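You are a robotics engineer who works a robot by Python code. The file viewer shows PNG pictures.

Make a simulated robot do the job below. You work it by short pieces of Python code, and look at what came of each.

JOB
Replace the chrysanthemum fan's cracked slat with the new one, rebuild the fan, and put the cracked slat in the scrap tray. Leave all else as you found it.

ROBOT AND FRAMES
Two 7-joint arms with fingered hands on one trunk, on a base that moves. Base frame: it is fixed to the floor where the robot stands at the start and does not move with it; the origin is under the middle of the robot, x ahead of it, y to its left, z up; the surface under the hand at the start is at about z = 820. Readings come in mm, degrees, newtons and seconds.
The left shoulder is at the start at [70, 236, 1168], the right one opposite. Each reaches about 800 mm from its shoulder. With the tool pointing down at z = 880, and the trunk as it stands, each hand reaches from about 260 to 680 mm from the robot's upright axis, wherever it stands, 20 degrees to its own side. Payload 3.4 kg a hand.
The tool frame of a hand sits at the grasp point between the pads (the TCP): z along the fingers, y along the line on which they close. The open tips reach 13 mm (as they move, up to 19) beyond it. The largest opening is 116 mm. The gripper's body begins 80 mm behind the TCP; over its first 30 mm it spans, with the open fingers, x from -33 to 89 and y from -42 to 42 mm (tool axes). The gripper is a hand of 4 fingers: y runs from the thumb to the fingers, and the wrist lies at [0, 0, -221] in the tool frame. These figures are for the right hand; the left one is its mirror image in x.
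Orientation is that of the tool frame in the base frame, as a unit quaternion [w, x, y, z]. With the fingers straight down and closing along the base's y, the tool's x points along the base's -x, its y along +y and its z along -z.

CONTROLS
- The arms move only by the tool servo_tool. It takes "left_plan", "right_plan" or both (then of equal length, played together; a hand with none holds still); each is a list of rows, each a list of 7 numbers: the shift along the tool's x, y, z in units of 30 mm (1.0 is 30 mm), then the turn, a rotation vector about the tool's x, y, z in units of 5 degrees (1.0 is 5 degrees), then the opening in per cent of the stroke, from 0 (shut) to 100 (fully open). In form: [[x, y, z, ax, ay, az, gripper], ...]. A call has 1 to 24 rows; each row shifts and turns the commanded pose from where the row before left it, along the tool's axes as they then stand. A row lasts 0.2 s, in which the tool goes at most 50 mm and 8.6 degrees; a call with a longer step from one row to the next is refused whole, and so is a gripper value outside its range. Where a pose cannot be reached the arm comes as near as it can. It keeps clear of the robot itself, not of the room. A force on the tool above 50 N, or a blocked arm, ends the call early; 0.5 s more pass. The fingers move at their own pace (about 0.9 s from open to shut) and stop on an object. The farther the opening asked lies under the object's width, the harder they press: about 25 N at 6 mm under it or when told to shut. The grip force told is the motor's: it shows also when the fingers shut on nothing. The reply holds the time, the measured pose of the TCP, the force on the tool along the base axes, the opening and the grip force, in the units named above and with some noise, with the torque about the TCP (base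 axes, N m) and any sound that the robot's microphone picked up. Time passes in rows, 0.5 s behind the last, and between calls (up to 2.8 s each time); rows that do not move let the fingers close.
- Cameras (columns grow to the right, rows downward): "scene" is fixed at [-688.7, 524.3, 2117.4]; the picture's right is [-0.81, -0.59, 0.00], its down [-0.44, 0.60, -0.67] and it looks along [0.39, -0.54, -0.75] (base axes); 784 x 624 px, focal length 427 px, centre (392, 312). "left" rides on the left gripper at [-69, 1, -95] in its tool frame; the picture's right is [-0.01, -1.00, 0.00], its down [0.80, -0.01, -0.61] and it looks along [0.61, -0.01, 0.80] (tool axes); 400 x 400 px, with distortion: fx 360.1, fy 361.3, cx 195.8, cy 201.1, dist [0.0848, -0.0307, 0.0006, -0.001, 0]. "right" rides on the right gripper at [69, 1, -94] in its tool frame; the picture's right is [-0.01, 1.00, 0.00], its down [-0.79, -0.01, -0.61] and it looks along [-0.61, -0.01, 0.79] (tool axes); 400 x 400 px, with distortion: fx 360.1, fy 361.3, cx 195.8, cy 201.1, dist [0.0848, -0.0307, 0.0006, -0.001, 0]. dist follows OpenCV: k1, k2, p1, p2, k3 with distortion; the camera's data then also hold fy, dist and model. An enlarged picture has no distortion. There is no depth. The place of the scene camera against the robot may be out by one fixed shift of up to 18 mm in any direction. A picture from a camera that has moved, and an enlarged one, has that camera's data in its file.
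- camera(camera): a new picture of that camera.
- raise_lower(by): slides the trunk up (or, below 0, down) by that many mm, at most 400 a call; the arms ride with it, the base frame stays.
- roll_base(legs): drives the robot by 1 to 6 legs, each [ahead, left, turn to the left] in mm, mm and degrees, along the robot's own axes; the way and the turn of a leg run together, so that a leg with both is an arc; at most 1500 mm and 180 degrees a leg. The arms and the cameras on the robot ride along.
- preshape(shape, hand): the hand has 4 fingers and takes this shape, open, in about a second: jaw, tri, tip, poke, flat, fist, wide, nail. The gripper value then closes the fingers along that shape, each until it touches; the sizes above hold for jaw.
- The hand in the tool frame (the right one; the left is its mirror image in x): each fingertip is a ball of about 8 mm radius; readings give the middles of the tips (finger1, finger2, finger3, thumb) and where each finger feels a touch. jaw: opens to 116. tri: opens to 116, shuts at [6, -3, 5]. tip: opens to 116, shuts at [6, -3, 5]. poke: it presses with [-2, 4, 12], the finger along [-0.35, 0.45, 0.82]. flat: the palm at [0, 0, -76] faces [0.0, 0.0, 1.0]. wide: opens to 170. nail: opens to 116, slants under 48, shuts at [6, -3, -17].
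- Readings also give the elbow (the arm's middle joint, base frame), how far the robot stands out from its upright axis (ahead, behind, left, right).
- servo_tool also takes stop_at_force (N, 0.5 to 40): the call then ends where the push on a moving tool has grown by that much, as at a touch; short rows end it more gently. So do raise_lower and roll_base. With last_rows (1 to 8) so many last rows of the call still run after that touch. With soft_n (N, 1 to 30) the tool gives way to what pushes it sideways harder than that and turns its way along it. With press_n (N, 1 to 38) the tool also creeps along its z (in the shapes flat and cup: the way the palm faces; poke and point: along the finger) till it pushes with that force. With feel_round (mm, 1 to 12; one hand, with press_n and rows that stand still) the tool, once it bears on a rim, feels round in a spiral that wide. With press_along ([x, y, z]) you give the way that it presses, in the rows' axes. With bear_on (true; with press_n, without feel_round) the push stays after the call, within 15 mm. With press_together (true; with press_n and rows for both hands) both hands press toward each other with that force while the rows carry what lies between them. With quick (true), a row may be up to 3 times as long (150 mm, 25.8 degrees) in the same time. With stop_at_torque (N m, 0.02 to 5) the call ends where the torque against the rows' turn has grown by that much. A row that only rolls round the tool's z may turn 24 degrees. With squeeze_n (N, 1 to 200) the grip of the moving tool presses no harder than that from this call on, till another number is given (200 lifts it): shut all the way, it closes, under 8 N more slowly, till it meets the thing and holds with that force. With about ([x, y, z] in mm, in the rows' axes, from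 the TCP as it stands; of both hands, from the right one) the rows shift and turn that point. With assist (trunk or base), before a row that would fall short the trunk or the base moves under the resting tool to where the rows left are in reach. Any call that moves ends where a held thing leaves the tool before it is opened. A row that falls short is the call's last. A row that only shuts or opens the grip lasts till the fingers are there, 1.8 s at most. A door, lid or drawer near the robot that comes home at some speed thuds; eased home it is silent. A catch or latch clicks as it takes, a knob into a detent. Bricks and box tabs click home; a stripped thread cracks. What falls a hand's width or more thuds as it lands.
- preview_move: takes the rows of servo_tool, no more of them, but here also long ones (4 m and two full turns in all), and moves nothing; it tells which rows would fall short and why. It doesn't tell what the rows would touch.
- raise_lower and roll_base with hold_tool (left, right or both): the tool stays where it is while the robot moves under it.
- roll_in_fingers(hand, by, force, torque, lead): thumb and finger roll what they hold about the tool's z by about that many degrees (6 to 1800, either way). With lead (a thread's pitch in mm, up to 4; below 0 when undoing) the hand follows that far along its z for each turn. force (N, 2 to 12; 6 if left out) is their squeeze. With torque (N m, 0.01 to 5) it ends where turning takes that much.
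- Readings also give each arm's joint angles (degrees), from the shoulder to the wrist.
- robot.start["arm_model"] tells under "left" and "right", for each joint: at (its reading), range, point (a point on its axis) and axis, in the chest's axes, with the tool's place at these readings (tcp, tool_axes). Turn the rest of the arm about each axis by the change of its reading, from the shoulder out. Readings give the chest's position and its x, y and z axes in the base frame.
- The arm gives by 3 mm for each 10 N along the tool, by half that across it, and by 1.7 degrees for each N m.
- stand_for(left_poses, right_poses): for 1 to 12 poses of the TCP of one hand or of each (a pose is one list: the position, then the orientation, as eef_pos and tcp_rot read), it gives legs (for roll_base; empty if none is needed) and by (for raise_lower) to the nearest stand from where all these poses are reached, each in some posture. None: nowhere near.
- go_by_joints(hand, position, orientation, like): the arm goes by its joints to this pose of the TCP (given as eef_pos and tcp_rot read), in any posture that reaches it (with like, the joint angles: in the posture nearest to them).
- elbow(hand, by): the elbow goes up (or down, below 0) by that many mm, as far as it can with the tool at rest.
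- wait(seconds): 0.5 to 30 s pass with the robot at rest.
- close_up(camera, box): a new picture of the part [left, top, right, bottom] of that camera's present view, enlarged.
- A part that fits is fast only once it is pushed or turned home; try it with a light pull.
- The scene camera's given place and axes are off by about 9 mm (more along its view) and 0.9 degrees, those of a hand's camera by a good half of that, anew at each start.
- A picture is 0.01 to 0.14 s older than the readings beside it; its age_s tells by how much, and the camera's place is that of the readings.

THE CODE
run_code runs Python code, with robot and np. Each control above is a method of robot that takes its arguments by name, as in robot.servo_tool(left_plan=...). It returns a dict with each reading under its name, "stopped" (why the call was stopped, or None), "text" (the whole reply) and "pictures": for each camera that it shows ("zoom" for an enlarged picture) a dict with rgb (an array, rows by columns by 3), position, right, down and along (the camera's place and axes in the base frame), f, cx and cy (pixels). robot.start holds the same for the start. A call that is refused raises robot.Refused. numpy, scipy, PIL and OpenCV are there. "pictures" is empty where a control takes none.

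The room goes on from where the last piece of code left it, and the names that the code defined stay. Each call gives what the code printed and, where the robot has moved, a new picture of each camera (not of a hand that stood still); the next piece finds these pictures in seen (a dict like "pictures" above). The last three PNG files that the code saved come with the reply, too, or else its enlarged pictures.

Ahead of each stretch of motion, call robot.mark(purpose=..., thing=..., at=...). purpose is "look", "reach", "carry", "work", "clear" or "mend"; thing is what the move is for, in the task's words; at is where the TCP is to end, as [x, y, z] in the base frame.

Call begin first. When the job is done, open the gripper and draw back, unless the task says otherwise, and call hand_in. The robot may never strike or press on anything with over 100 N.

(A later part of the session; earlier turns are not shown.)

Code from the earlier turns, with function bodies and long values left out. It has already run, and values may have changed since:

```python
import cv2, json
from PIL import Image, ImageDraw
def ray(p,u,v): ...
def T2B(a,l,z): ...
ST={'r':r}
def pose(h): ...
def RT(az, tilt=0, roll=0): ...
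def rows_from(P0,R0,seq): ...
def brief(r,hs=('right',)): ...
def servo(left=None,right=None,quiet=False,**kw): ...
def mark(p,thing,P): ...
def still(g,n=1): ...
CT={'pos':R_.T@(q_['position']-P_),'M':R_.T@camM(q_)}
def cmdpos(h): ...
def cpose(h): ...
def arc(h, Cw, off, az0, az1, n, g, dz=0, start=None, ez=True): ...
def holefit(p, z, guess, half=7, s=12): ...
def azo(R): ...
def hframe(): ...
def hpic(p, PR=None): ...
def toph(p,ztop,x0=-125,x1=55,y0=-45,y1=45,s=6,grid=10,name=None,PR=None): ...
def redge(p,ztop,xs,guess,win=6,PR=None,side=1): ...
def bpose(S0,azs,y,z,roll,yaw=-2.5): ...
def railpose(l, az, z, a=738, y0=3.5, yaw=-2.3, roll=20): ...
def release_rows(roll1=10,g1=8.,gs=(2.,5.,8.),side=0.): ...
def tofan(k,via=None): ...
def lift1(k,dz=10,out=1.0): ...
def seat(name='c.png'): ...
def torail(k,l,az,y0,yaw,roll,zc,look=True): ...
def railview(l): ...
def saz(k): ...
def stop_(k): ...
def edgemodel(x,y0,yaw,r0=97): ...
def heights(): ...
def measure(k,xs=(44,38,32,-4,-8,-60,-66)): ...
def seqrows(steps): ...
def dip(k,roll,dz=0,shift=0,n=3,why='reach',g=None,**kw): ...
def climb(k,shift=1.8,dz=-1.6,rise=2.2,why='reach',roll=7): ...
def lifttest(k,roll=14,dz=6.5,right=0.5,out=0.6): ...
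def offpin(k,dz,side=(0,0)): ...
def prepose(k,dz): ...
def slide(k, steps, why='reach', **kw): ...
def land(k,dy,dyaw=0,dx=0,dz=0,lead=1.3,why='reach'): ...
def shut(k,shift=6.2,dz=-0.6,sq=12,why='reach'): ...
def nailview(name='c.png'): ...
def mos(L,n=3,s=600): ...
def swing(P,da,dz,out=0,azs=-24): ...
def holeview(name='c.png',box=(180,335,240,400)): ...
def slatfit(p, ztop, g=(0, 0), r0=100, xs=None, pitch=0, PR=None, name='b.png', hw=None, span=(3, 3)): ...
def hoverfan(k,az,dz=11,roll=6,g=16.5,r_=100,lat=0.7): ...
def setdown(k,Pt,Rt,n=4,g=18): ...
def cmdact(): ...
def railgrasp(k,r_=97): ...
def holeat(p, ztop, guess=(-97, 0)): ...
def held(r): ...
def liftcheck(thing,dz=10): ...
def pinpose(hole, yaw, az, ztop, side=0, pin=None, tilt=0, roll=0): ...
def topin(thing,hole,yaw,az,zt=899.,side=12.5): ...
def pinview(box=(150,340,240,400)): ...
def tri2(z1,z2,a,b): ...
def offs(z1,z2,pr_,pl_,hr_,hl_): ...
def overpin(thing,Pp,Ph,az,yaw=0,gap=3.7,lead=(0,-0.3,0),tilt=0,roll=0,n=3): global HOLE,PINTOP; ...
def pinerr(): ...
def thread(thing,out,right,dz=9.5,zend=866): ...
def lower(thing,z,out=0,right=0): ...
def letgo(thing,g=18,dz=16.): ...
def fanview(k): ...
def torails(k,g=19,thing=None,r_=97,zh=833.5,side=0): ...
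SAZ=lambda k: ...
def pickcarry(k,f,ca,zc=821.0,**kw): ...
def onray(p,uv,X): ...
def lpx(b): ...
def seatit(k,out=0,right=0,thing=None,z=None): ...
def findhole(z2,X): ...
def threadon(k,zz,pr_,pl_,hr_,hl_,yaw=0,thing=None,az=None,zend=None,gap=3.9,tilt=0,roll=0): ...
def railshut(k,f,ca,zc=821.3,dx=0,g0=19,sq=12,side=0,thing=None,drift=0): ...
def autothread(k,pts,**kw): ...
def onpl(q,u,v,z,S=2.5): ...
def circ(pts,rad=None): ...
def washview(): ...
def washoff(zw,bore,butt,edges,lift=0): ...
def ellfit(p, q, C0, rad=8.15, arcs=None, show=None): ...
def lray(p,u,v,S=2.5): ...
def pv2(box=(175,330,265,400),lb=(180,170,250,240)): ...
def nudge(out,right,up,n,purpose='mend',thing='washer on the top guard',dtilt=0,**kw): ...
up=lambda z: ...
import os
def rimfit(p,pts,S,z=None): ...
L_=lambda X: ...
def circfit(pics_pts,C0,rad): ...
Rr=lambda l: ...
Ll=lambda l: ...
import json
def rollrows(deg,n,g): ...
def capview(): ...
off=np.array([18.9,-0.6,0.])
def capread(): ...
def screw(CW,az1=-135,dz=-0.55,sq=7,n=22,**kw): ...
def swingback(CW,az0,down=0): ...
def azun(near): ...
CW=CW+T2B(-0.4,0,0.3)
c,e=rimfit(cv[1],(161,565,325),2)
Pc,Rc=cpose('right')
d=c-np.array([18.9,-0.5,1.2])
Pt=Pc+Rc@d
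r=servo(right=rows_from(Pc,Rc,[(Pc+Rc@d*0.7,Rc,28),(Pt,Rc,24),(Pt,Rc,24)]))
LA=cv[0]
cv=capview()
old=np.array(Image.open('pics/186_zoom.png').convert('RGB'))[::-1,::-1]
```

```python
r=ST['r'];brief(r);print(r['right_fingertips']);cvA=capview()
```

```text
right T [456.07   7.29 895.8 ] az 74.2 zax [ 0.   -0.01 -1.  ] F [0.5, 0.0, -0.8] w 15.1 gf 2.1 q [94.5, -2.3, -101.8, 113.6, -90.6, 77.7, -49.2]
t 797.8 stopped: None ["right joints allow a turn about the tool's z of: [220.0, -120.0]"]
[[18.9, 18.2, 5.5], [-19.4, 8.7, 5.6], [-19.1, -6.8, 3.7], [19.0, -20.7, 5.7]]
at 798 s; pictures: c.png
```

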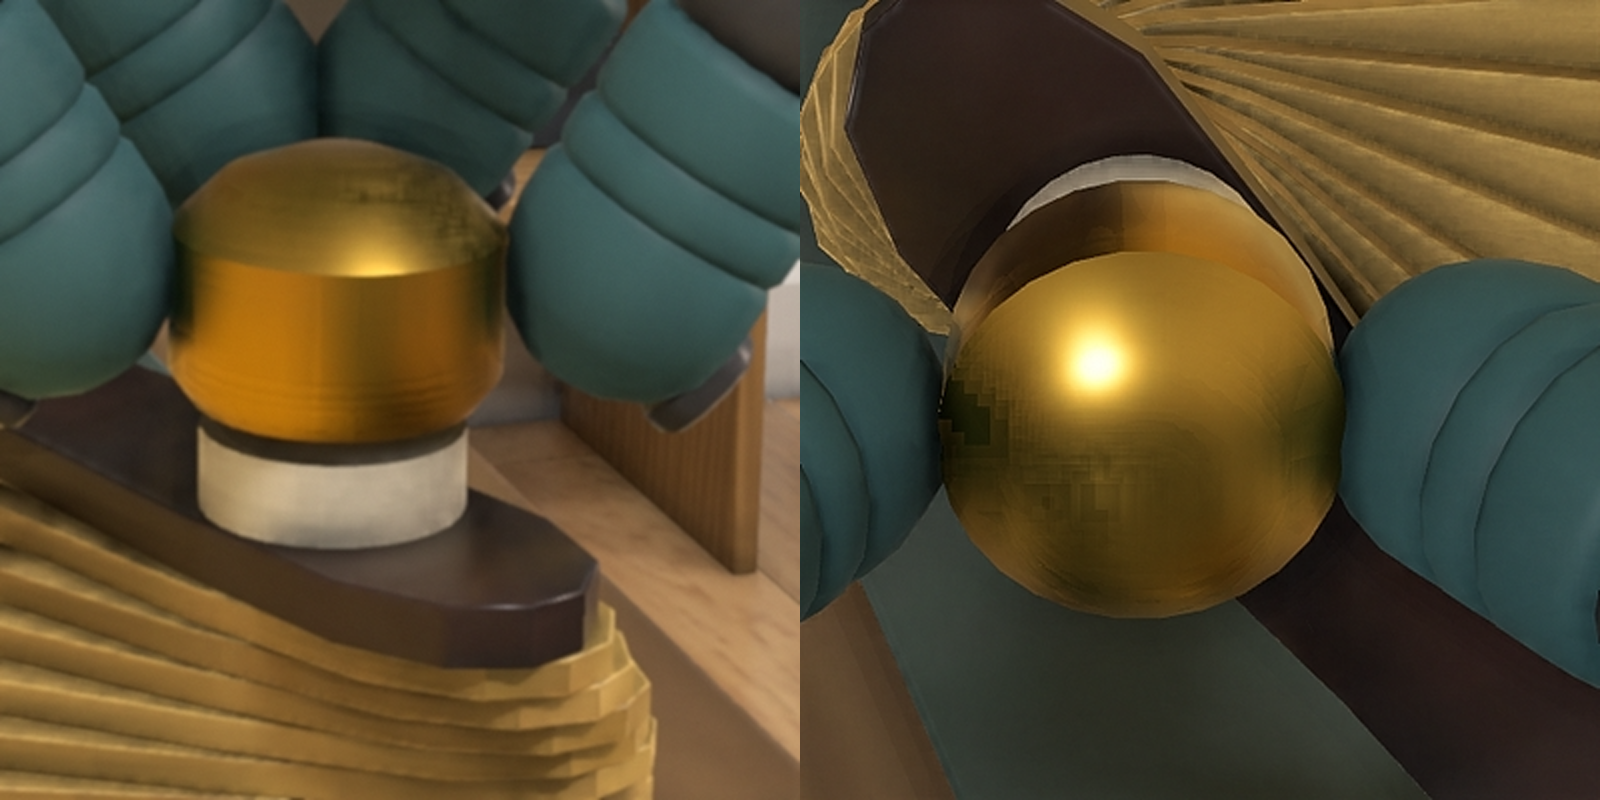

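```python
r=servo(right=still(0,3)+[[0,0,0,0,0,d_/5,0.] for d_ in [3,5]+[6]*12],about=[18.9,-0.5,0],press_n=2.0,stop_at_torque=0.06,squeeze_n=8);print(r['right_wrist_torque'],r['right_fingertips'])
cvB=capview();seat('a.png')
```

```text
right T [442.36  28.9  893.7 ] az -5.9 zax [-0. -0. -1.] F [0.2, -0.4, 0.9] w 10.1 gf 7.7 q [93.1, -6.8, -101.2, 110.8, -91.3, 78.2, 32.9]
t 802.1 stopped: None ['right_touch: [[18.5, 9.3, 2.8], -, -, [18.3, -10.7, 3.3]]', "right joints allow a turn about the tool's z of: [140.0, -200.0]"]
[0.01, -0.02, 0.03] [[18.8, 14.1, 4.7], [-19.2, 4.3, 5.0], [-18.9, -6.2, 4.3], [19.6, -15.8, 3.6]]
at 802 s; pictures: scene, right, c.png, a.png
```

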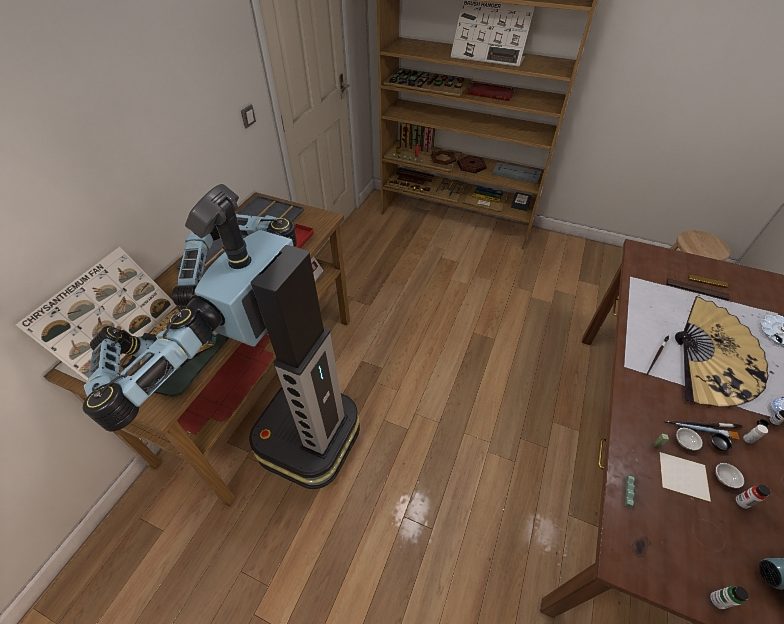

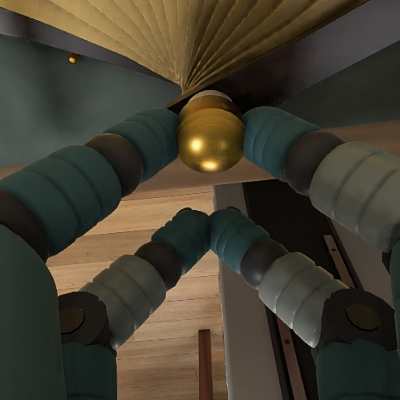

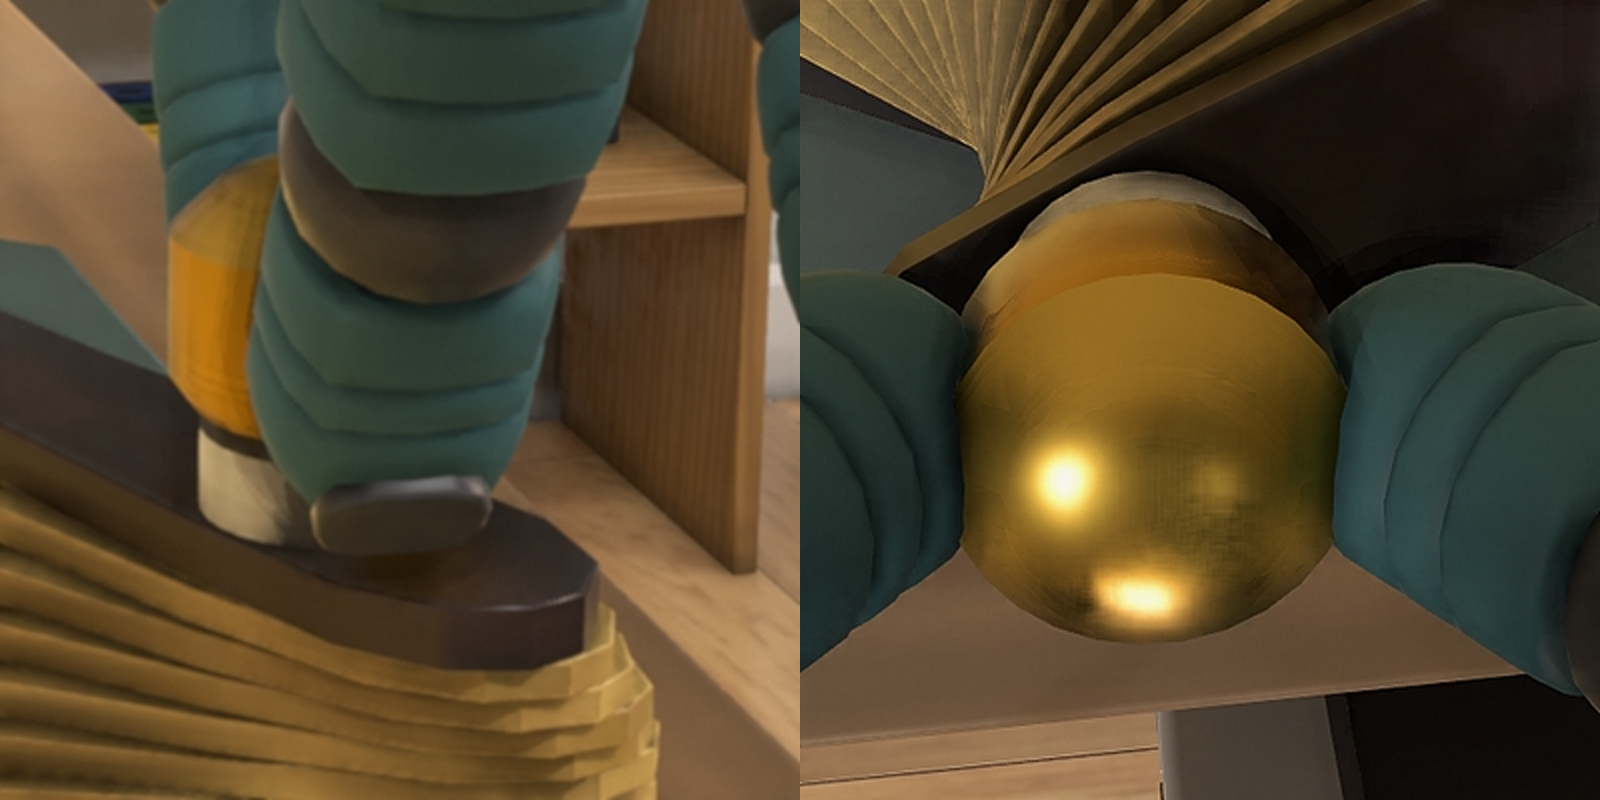

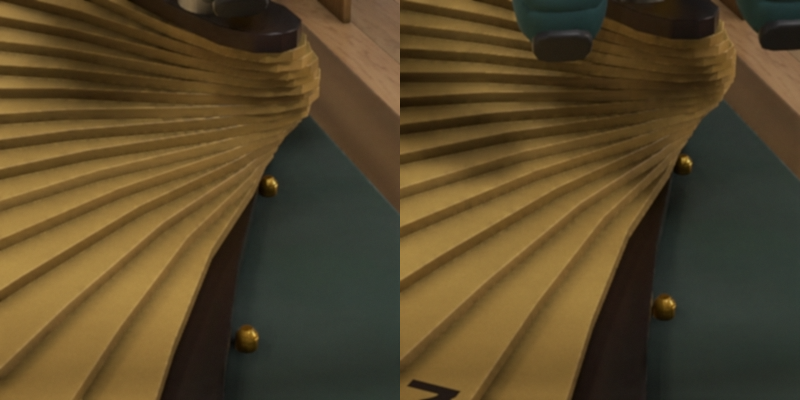

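```python
mark('work','cap on the fan pin',cmdpos('right')+pose('right')[1]@np.array([18.9,-0.5,0])-RT(-135)@np.array([18.9,-0.5,0]))
r=servo(right=[[0,0,0,0,0,d_/5,0.] for d_ in [4]+[7.5]*16+[5]],about=[18.9,-0.5,0],press_n=1.5,stop_at_torque=0.06,squeeze_n=8);print(r['right_wrist_torque'],r['right_fingertips'])
cvB=capview();seat('a.png')
```

```text
right T [453.06  42.39 894.6 ] az -61.3 zax [-0.   -0.01 -1.  ] F [0.6, -1.6, -0.2] w 9.7 gf 7.9 q [92.3, -9.1, -100.7, 105.8, -90.5, 79.0, 85.6]
t 804.5 stopped: stopped in row 10 (right hand): the torque grew by the amount asked; the commanded pose is now the measured one ['right_touch: [[17.9, 9.1, 3.8], -, -, [19.0, -10.7, 4.3]]', "right joints allow a turn about the tool's z of: [80.0, -250.0]", 'stopped in row 10 (right hand): the torque grew by the amount asked; the commanded pose is now the measured one']
[-0.02, 0.0, 0.02] [[18.8, 14.1, 4.7], [-19.2, 4.3, 5.0], [-18.9, -6.2, 4.3], [18.6, -15.3, 4.0]]
at 805 s; pictures: scene, right, c.png, a.png
```

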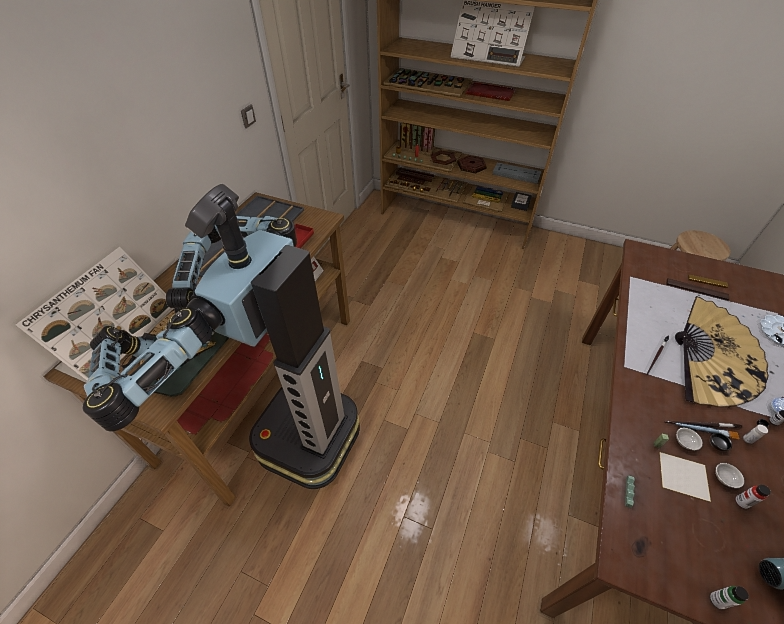

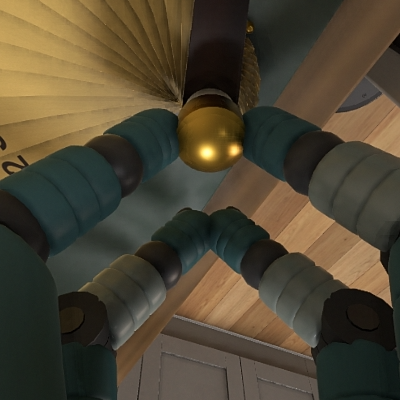

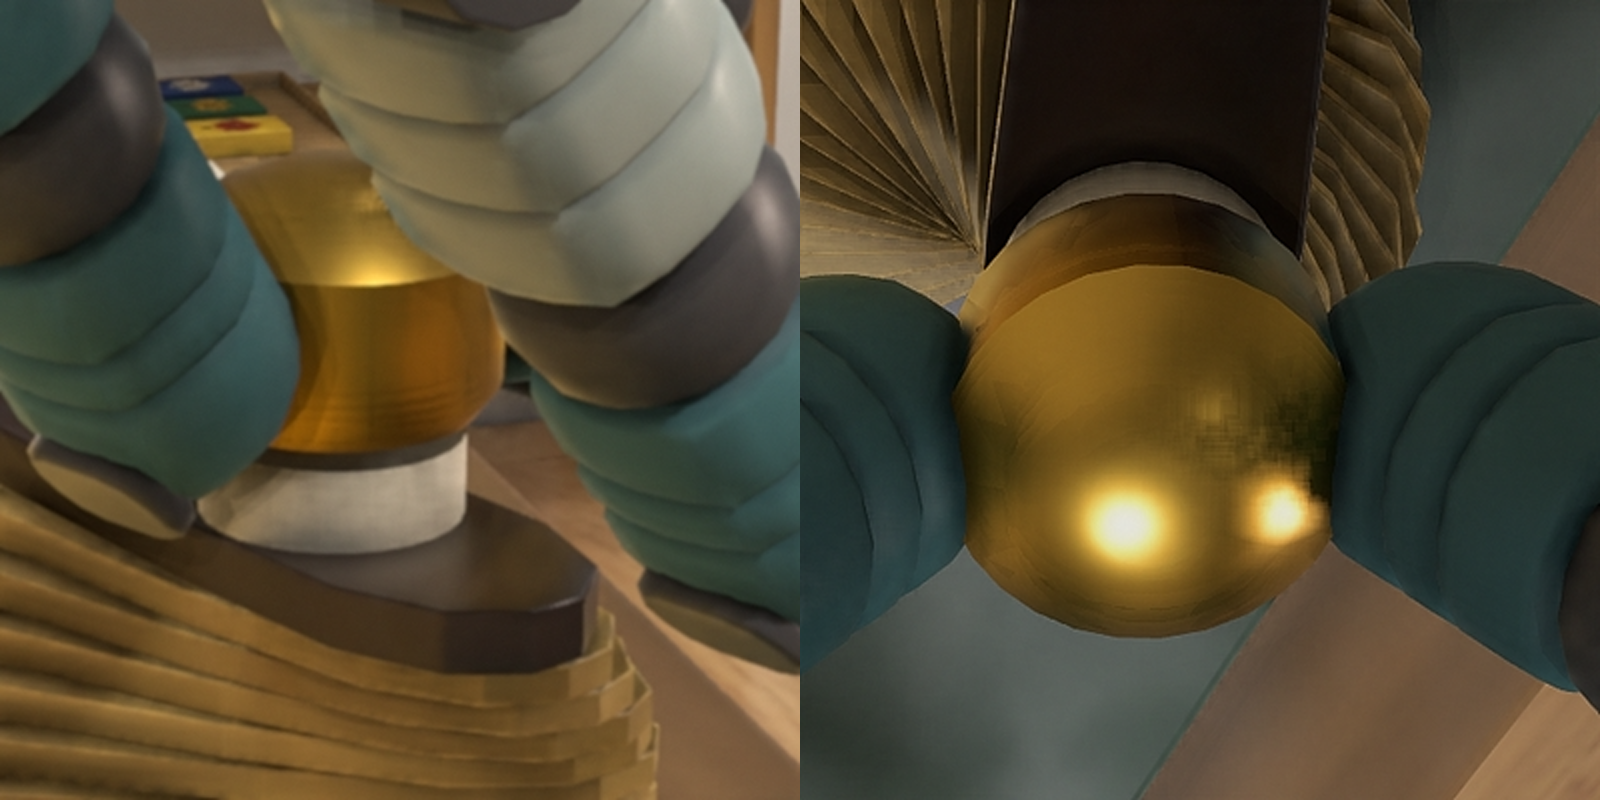

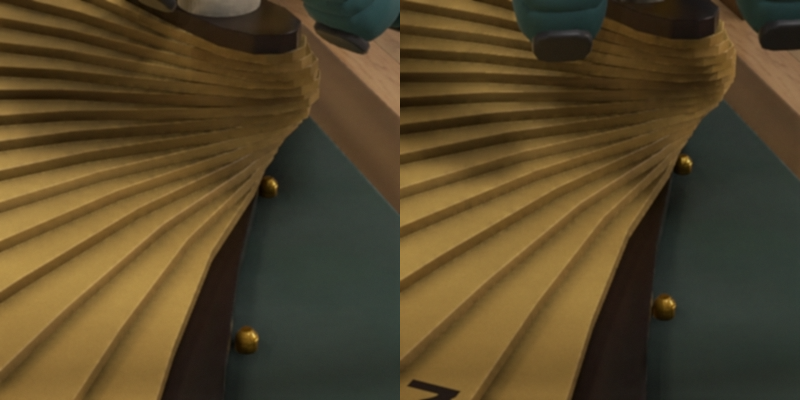

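```python
def axistorque(r):
    P,R=pose('right');F=np.array(r['right_wrist_force']);T=np.array(r['right_wrist_torque']);rv=R@np.array([18.9,-0.5,0])
    print([l for l in r['text'].split('\n') if 'right' in l and ('force' in l or 'torque' in l) or 'sound' in l or 'mean' in l]);print('torque about the cap axis %.3f'%(T[2]-np.cross(rv/1000,F)[2]))
r=servo(right=[[0,0,0.5/30,0,0,4/5,0.],[0,0,0.3/30,0,0,1.,0.],[0,0,0,0,0,1.,0.]]+still(0,4),about=[18.9,-0.5,0],stop_at_torque=0.12,squeeze_n=8);axistorque(r);print(r['right_fingertips'])
cvC=capview();seat('a.png')
```

```text
right T [455.38  43.61 893.8 ] az -74.9 zax [-0.   -0.01 -1.  ] F [-0.8, 2.2, 0.9] w 11.0 gf 8.2 q [92.2, -9.3, -100.7, 104.9, -90.3, 79.1, 98.3]
t 806.9 stopped: None ['right_touch: [[21.3, 8.8, 3.7], -, -, [21.4, -10.9, 4.2]]', "right joints allow a turn about the tool's z of: [70.0, -270.0]"]
['left_mean force: [-0.13, -0.03, -0.23]', 'right_wrist_force: [-0.8, 2.2, 0.9]', 'right_mean force: [0.32, 1.89, 1.24]', 'right_wrist_torque: [-0.02, -0.03, 0.05]', 'right_grasp_force: 8.2']
torque about the cap axis 0.043
[[18.8, 14.1, 4.7], [-19.2, 4.3, 5.0], [-18.9, -6.2, 4.3], [18.7, -15.6, 4.2]]
at 807 s; pictures: scene, right, c.png, a.png
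```

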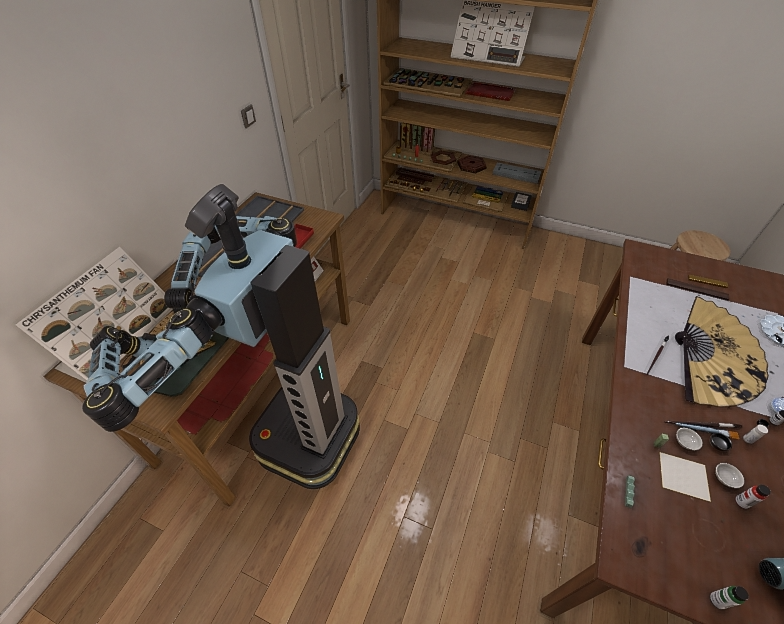

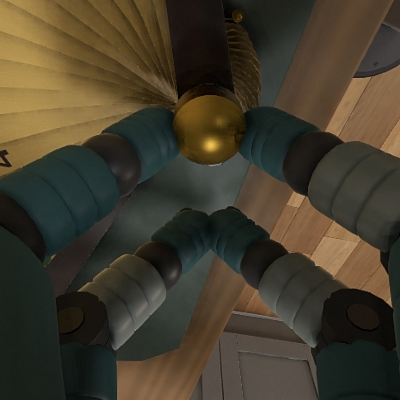

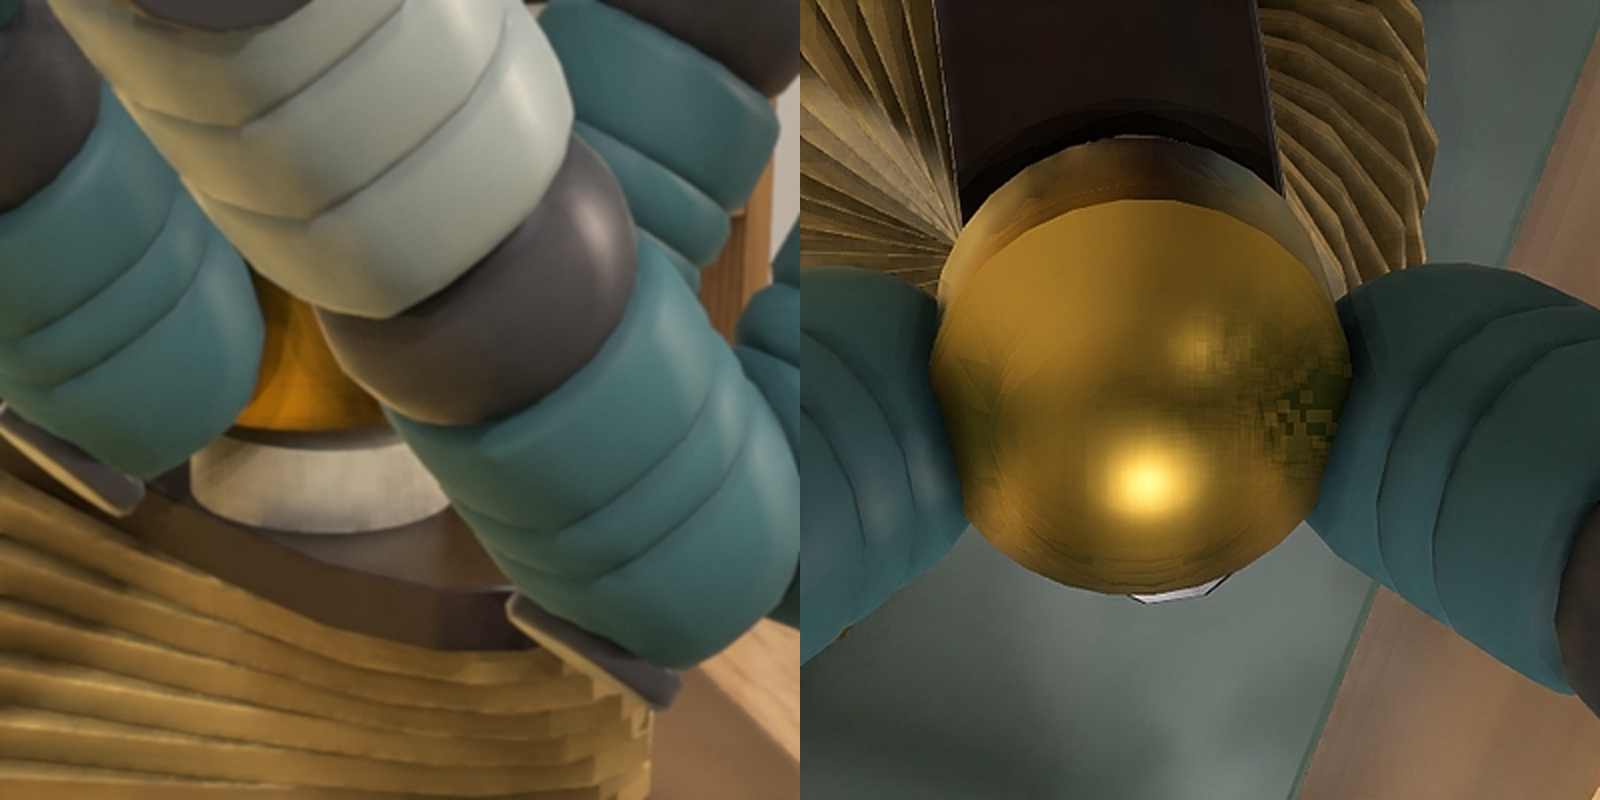

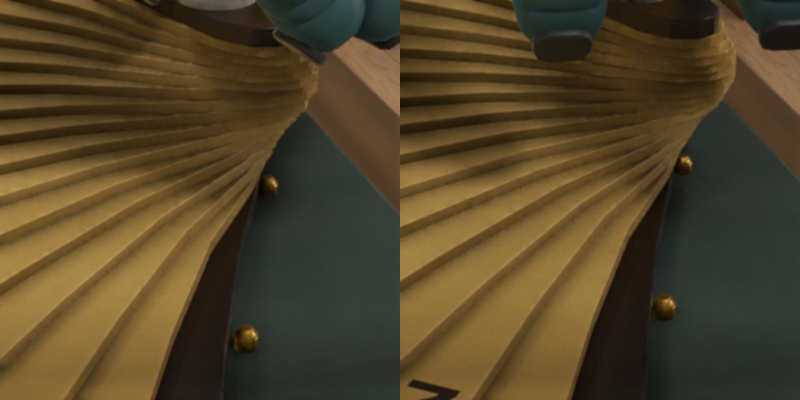

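```python
def loadpic(f):
    j=json.load(open('pics/'+f.replace('.png','.json')));p={k:(np.array(v) if isinstance(v,list) else v) for k,v in j.items()};p['rgb']=np.array(Image.open('pics/'+f).convert('RGB'));return p
zs_=sorted([f for f in os.listdir('pics') if f.endswith('_zoom.json')],key=lambda f:int(f.split('_')[0]))
ref=cvC[1];cand=[]
for f in zs_[-60:]:
    p=loadpic(f.replace('.json','.png'))
    if abs(p['f']-ref['f'])<1 and abs(p['cx']-ref['cx'])<1 and abs(p['cy']-ref['cy'])<1:
        a=np.degrees(np.arctan2(-p['along'][1],-p['along'][0]))-12.6;cand.append((f,a,p))
print([(f[:4],round(a,1)) for f,a,p in cand])
def facet(p,plot=False):
    # rim edge (dome against side wall, far from the fingers) as a curve; its ripple gives the facet phase
    q=dict(p);q['position']=CT['pos'];q['right'],q['down'],q['along']=CT['M'].T
    im=cv2.GaussianBlur(p['rgb'].astype('f4'),(0,0),0.7);g=im[...,1]-0.6*im[...,0]*0
    gv=np.gradient(g,axis=0)
    # apex of the rim arc
    col=gv[70:175,165:185].mean(1);v0=70+col.argmax();us=np.arange(110,241);vs=np.zeros(len(us));i0=175-110
    for rng in(range(i0,len(us)),range(i0,-1,-1)):
        v=v0
        for i in rng:
            a=int(round(v))-2;s=gv[a:a+6,us[i]];k=int(np.clip(s.argmax(),1,4));den=s[k-1]-2*s[k]+s[k+1];v=a+k+(0.5*(s[k-1]-s[k+1])/den if den<0 else 0);vs[i]=v
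    X=np.array([(lambda o,d:(o+d*(0.3-o[2])/d[2])[:2])(*ray(q,u,v)) for u,v in zip(us,vs)])
    c=circ(X,10.04)[:2];th=np.arctan2(X[:,1]-c[1],X[:,0]-c[0]);rr=np.linalg.norm(X-c,axis=1);rr=rr-np.polyval(np.polyfit(th,rr,3),th)
    return np.degrees(th),rr,c
import matplotlib;matplotlib.use('Agg');import matplotlib.pyplot as plt
fig,ax=plt.subplots(figsize=(14,12))
for i,(f,a,p) in enumerate(cand[-14:]):
    th,rr,c=facet(p);ax.plot(th,np.clip(rr,-.1,.1)-i*0.2);ax.text(45,-i*0.2,'%s az %.1f'%(f[:4],a))
    Ns=np.arange(16,41);A=[abs((rr*np.exp(1j*N*np.radians(th))).mean()) for N in Ns];print(f[:4],round(a,1),'N',Ns[np.argmax(A)],round(max(A),3),c)
ax.grid();ax.set_xlim(-50,65);fig.savefig('a.png',dpi=90)
```

```text
[('2022', np.float64(-90.5)), ('2025', np.float64(-90.5)), ('2029', np.float64(-90.6)), ('2058', np.float64(73.6)), ('2063', np.float64(-107.1)), ('2070', np.float64(-180.9)), ('2075', np.float64(-135.6)), ('2082', np.float64(-181.0)), ('2084', np.float64(-181.0)), ('2089', np.float64(-135.5)), ('2093', np.float64(-181.0)), ('2095', np.float64(-181.0)), ('2099', np.float64(-135.5)), ('2103', np.float64(-180.7)), ('2105', np.float64(-180.7)), ('2109', np.float64(-135.5)), ('2118', np.float64(73.9)), ('2125', np.float64(73.8)), ('2130', np.float64(73.9)), ('2133', np.float64(-6.2)), ('2139', np.float64(-61.1)), ('2144', np.float64(-74.6))]
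Traceback (most recent call last):
  File "code357", line 24, in <module>
    import matplotlib;matplotlib.use('Agg');import matplotlib.pyplot as plt
    ^^^^^^^^^^^^^^^^^
ModuleNotFoundError: No module named 'matplotlib'
at 807 s; pictures: none, as the robot has not moved
```

```python
def facetplot(items,name='a.png'):
    I=Image.new('RGB',(1400,80*len(items)+40),'white');d=ImageDraw.Draw(I)
    for t in range(-45,46,5): d.line([(600+t*12,0),(600+t*12,I.size[1])],fill=(220,220,220) if t%15 else (150,150,255));d.text((600+t*12,2),str(t),fill='black')
    for i,(f,a,p) in enumerate(items):
        th,rr,c=facet(p);y0=60+80*i;d.line([(600+t*12,y0-np.clip(x,-.1,.1)*400) for t,x in zip(th,rr)],fill='red',width=2);d.text((1200,y0),'%s az %.1f'%(f[:4],a),fill='black')
        Ns=np.arange(16,41);A=[abs((rr*np.exp(1j*N*np.radians(th))).mean()) for N in Ns];print(f[:4],round(a,1),'N',Ns[np.argmax(A)],round(max(A),3),c)
    I.save(name)
facetplot([c_ for c_ in cand if c_[0][:4] in('2025','2029','2058','2063','2070','2075','2082','2089','2093','2099','2103','2109','2118','2125','2130','2133','2139','2144')])
```

```text
2025 -90.5 N 28 0.013 [19.39 -1.47]
2029 -90.6 N 28 0.012 [19.13 -1.23]
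2058 73.6 N 17 0.005 [24.56 -2.36]
2063 -107.1 N 19 0.017 [23.77 -2.31]
2070 -180.9 N 28 0.013 [20.28 -0.92]
2075 -135.6 N 40 0.009 [23.89 -1.92]
2082 -181.0 N 27 0.012 [19.06 -1.36]
2089 -135.5 N 40 0.008 [23.45 -1.51]
2093 -181.0 N 28 0.013 [18.7  -0.63]
2099 -135.5 N 40 0.007 [22.53 -0.99]
2103 -180.7 N 39 0.009 [22.14  0.82]
2109 -135.5 N 27 0.013 [24.33 -0.05]
2118 73.9 N 19 0.016 [20.92 -1.78]
2125 73.8 N 16 0.016 [24.09 -2.9 ]
2130 73.9 N 19 0.013 [23.89 -2.  ]
2133 -6.2 N 40 0.007 [23.13 -1.4 ]
2139 -61.1 N 27 0.014 [19.01 -0.72]
2144 -74.6 N 27 0.013 [22.14 -1.31]
at 807 s; pictures: a.png
```

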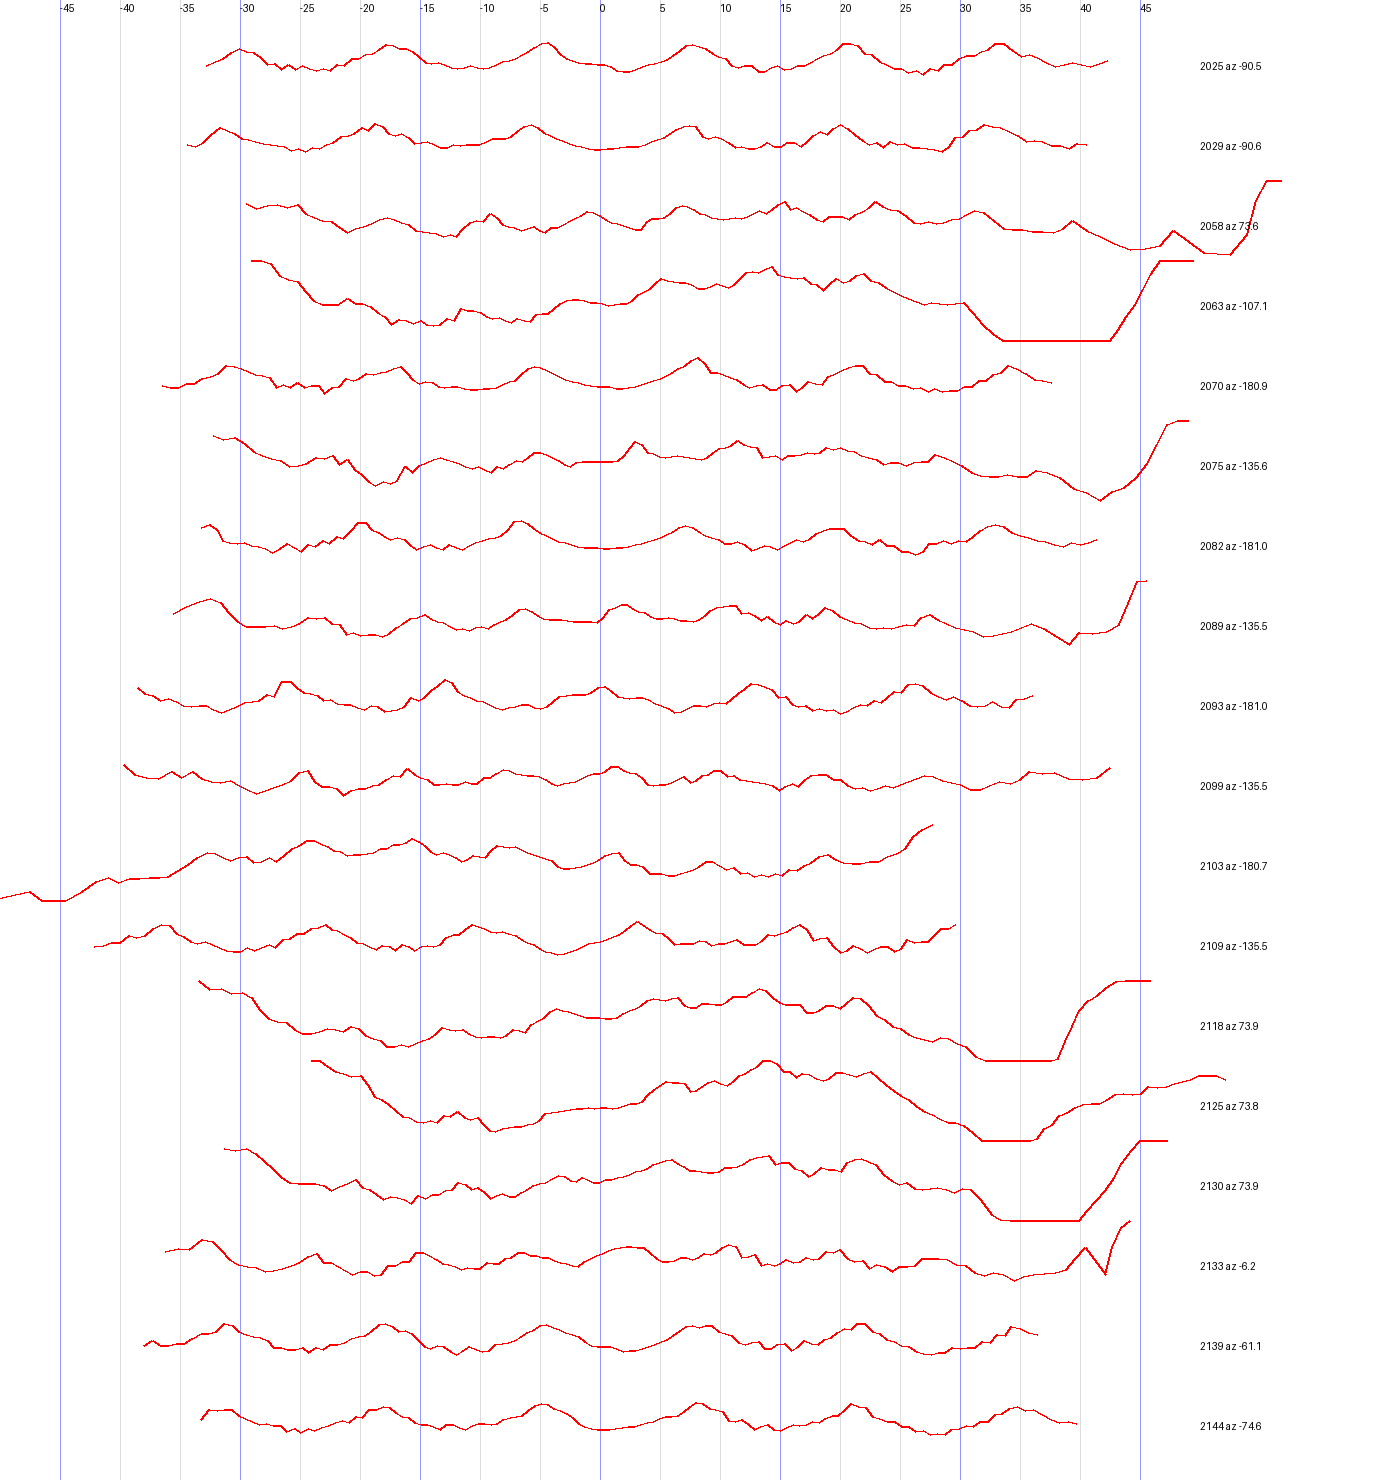

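```python
def facet(p,v0,u0=175):
    q=dict(p);q['position']=CT['pos'];q['right'],q['down'],q['along']=CT['M'].T
    im=cv2.GaussianBlur(p['rgb'].astype('f4'),(0,0),0.7);g=im[...,1]-0.55*im[...,0]
    gv=np.gradient(g,axis=0)
    col=gv[int(v0)-4:int(v0)+5,u0-8:u0+8].mean(1);v0=int(v0)-4+col.argmax();us=np.arange(u0-62,u0+63);vs=np.zeros(len(us));i0=62
    for rng in(range(i0,len(us)),range(i0,-1,-1)):
        v=v0
        for i in rng:
            a=int(round(v))-2;s=gv[a:a+6,us[i]];k=int(np.clip(s.argmax(),1,4));den=s[k-1]-2*s[k]+s[k+1];v=a+k+(0.5*(s[k-1]-s[k+1])/den if den<0 else 0);vs[i]=v
    X=np.array([(lambda o,d:(o+d*(0.3-o[2])/d[2])[:2])(*ray(q,u,v)) for u,v in zip(us,vs)])
    c=circ(X,10.04)[:2];th=np.arctan2(X[:,1]-c[1],X[:,0]-c[0]);rr=np.linalg.norm(X-c,axis=1);rr=rr-np.polyval(np.polyfit(th,rr,4),th)
    z=(np.clip(rr,-.06,.06)*np.exp(1j*28*th)).mean()
    return np.degrees(np.angle(z))/28,abs(z),c
CD={f[:4]:(a,p) for f,a,p in cand};per=360/28
for k,v0 in[('2025',128),('2029',131),('2058',134),('2063',131),('2070',119),('2075',133),('2082',131),('2093',135),('2103',148),('2109',75),('2118',162),('2125',125),('2130',126),('2133',136),('2139',132),('2144',99)]:
    a,p=CD[k];ph,amp,c=facet(p,v0);print(k,'az %.1f'%a,'phase in hand %.1f'%(ph%per),'phase in the room %.1f'%((ph-a)%per),'amp %.3f'%amp,c)
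```

```text
2025 az -90.5 phase in hand 7.9 phase in the room 8.4 amp 0.014 [19.39 -1.47]
2029 az -90.6 phase in hand 6.9 phase in the room 7.5 amp 0.012 [19.13 -1.23]
2058 az 73.6 phase in hand 6.1 phase in the room 9.6 amp 0.013 [18.82 -1.17]
2063 az -107.1 phase in hand 4.1 phase in the room 8.3 amp 0.012 [19.11 -0.74]
2070 az -180.9 phase in hand 8.3 phase in the room 9.2 amp 0.012 [20.28 -0.92]
2075 az -135.6 phase in hand 12.3 phase in the room 6.4 amp 0.013 [18.9  -0.65]
2082 az -181.0 phase in hand 6.6 phase in the room 7.6 amp 0.012 [19.06 -1.36]
2093 az -181.0 phase in hand 0.3 phase in the room 1.3 amp 0.013 [18.7  -0.63]
2103 az -180.7 phase in hand 11.5 phase in the room 12.3 amp 0.012 [17.34  0.64]
2109 az -135.5 phase in hand 2.9 phase in the room 9.9 amp 0.012 [24.33 -0.06]
2118 az 73.9 phase in hand 6.9 phase in the room 10.1 amp 0.010 [15.97 -0.1 ]
2125 az 73.8 phase in hand 6.3 phase in the room 9.6 amp 0.012 [19.71 -1.24]
2130 az 73.9 phase in hand 7.2 phase in the room 10.4 amp 0.012 [19.67 -1.24]
2133 az -6.2 phase in hand 1.9 phase in the room 8.2 amp 0.011 [18.58 -0.77]
2139 az -61.1 phase in hand 8.3 phase in the room 5.1 amp 0.014 [19.01 -0.72]
2144 az -74.6 phase in hand 7.9 phase in the room 5.4 amp 0.012 [22.14 -1.3 ]
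at 807 s; pictures: none, as the robot has not moved
```

```python
mark('work','cap on the fan pin',pose('right')[0])
r=servo(right=[[0,0,0,0,0,0,14.],[0.6/30,0,-0.8/30,0,0,0,24.]]+still(24,1));cmdact()
cvD=capview();seat('a.png')
```

```text
right T [455.85  43.41 893.8 ] az -74.9 zax [-0.   -0.01 -1.  ] F [-0.2, -0.2, 0.0] w 27.0 gf 0.0 q [92.3, -9.0, -100.6, 105.3, -90.3, 79.1, 98.4]
t 808.4 stopped: None ["right joints allow a turn about the tool's z of: [70.0, -270.0]"]
cmd-act (out,right,up) [ 0.  -0.5  0.4]
at 808 s; pictures: scene, right, c.png, a.png
```

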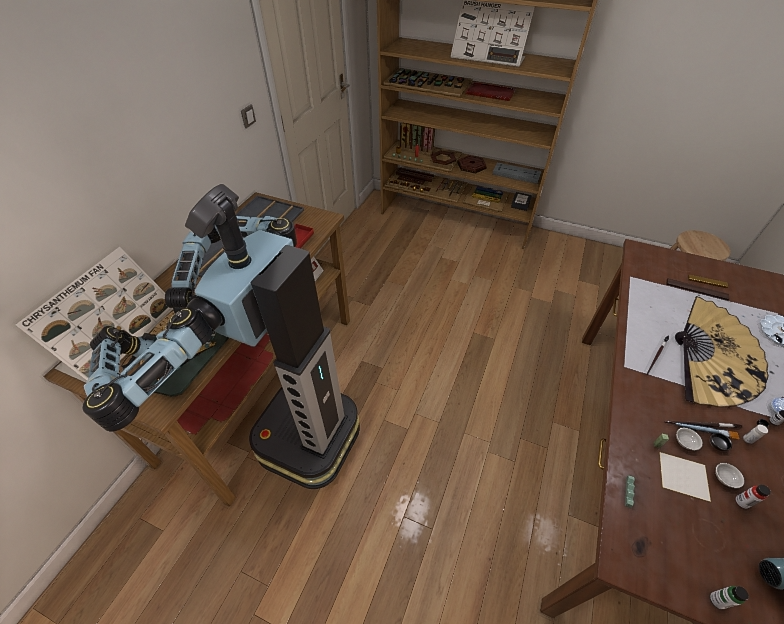

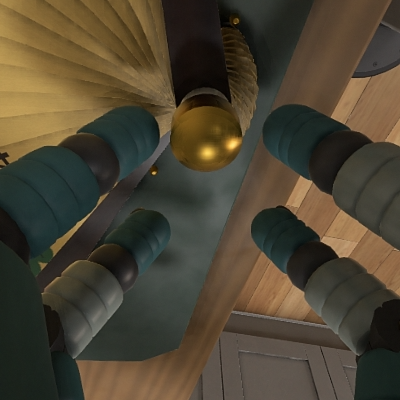

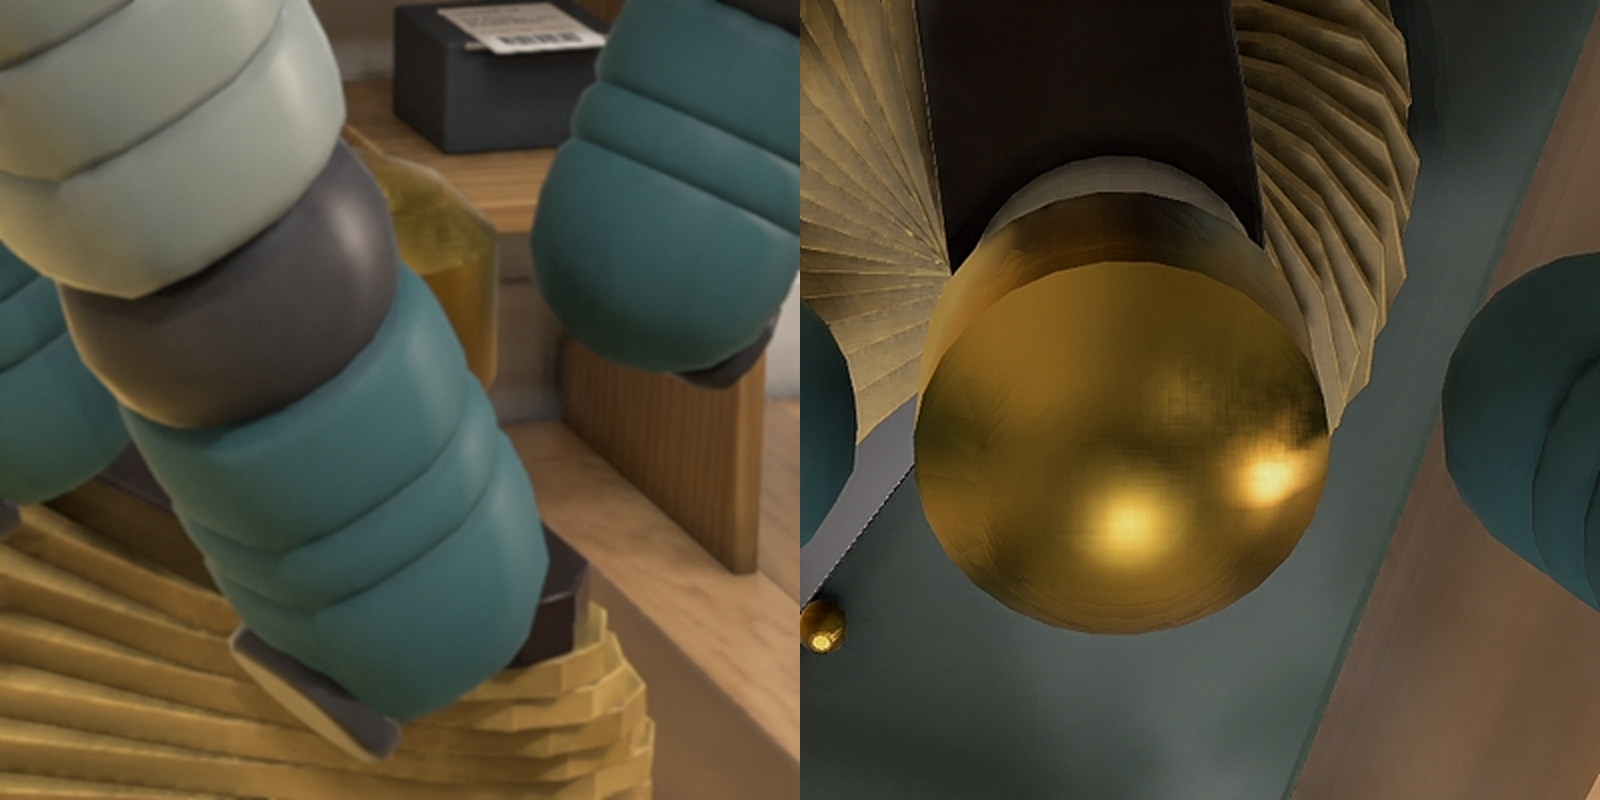

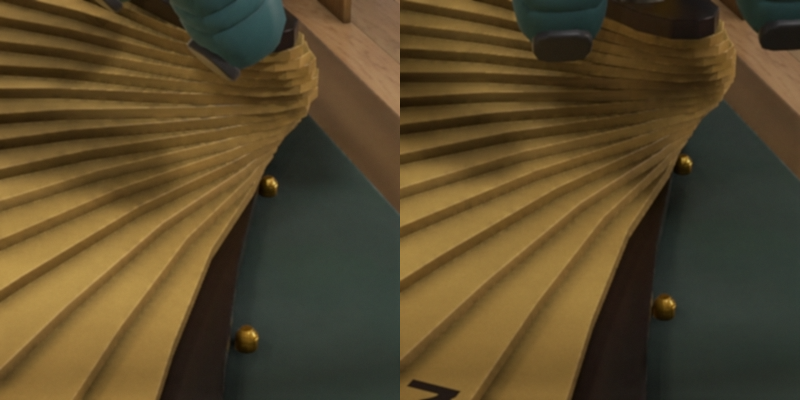

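```python
c,e=rimfit(cvD[1],(115,529,261),2);print(c)
def roomphase(p,v0):
    a=azo(pose('right')[1]);ph,amp,c=facet(p,v0);print('az %.1f hand phase %.1f room phase %.1f amp %.3f'%(a,ph%per,(ph-a)%per,amp),c);return (ph-a)%per
roomphase(cvD[1],130)
d=c-np.array([18.5,-0.6,0.6]);d[2]=min(d[2],0)
r=servo(right=[[*(d/30).tolist(),0,0,0,21.]]+still(0,5),squeeze_n=9);print(r['right_fingertips'])
cvE=capview()
```

```text
[19.67 -2.17 -1.01]
az -74.9 hand phase 8.1 room phase 5.8 amp 0.012 [19.19 -2.13]
right T [457.54  42.72 895.5 ] az -74.9 zax [-0.   -0.01 -1.  ] F [0.0, -0.3, 1.2] w 11.8 gf 4.8 q [92.4, -8.7, -100.4, 105.4, -90.1, 79.3, 98.1]
t 810.4 stopped: None ['right_touch: [[16.4, 8.6, 3.8], -, -, [17.7, -11.3, 4.1]]', "right joints allow a turn about the tool's z of: [70.0, -270.0]"]
[[18.8, 15.0, 4.1], [-18.6, 6.4, 5.1], [-18.7, -6.8, 5.1], [19.3, -17.3, 3.1]]
at 810 s; pictures: scene, right, c.png
```

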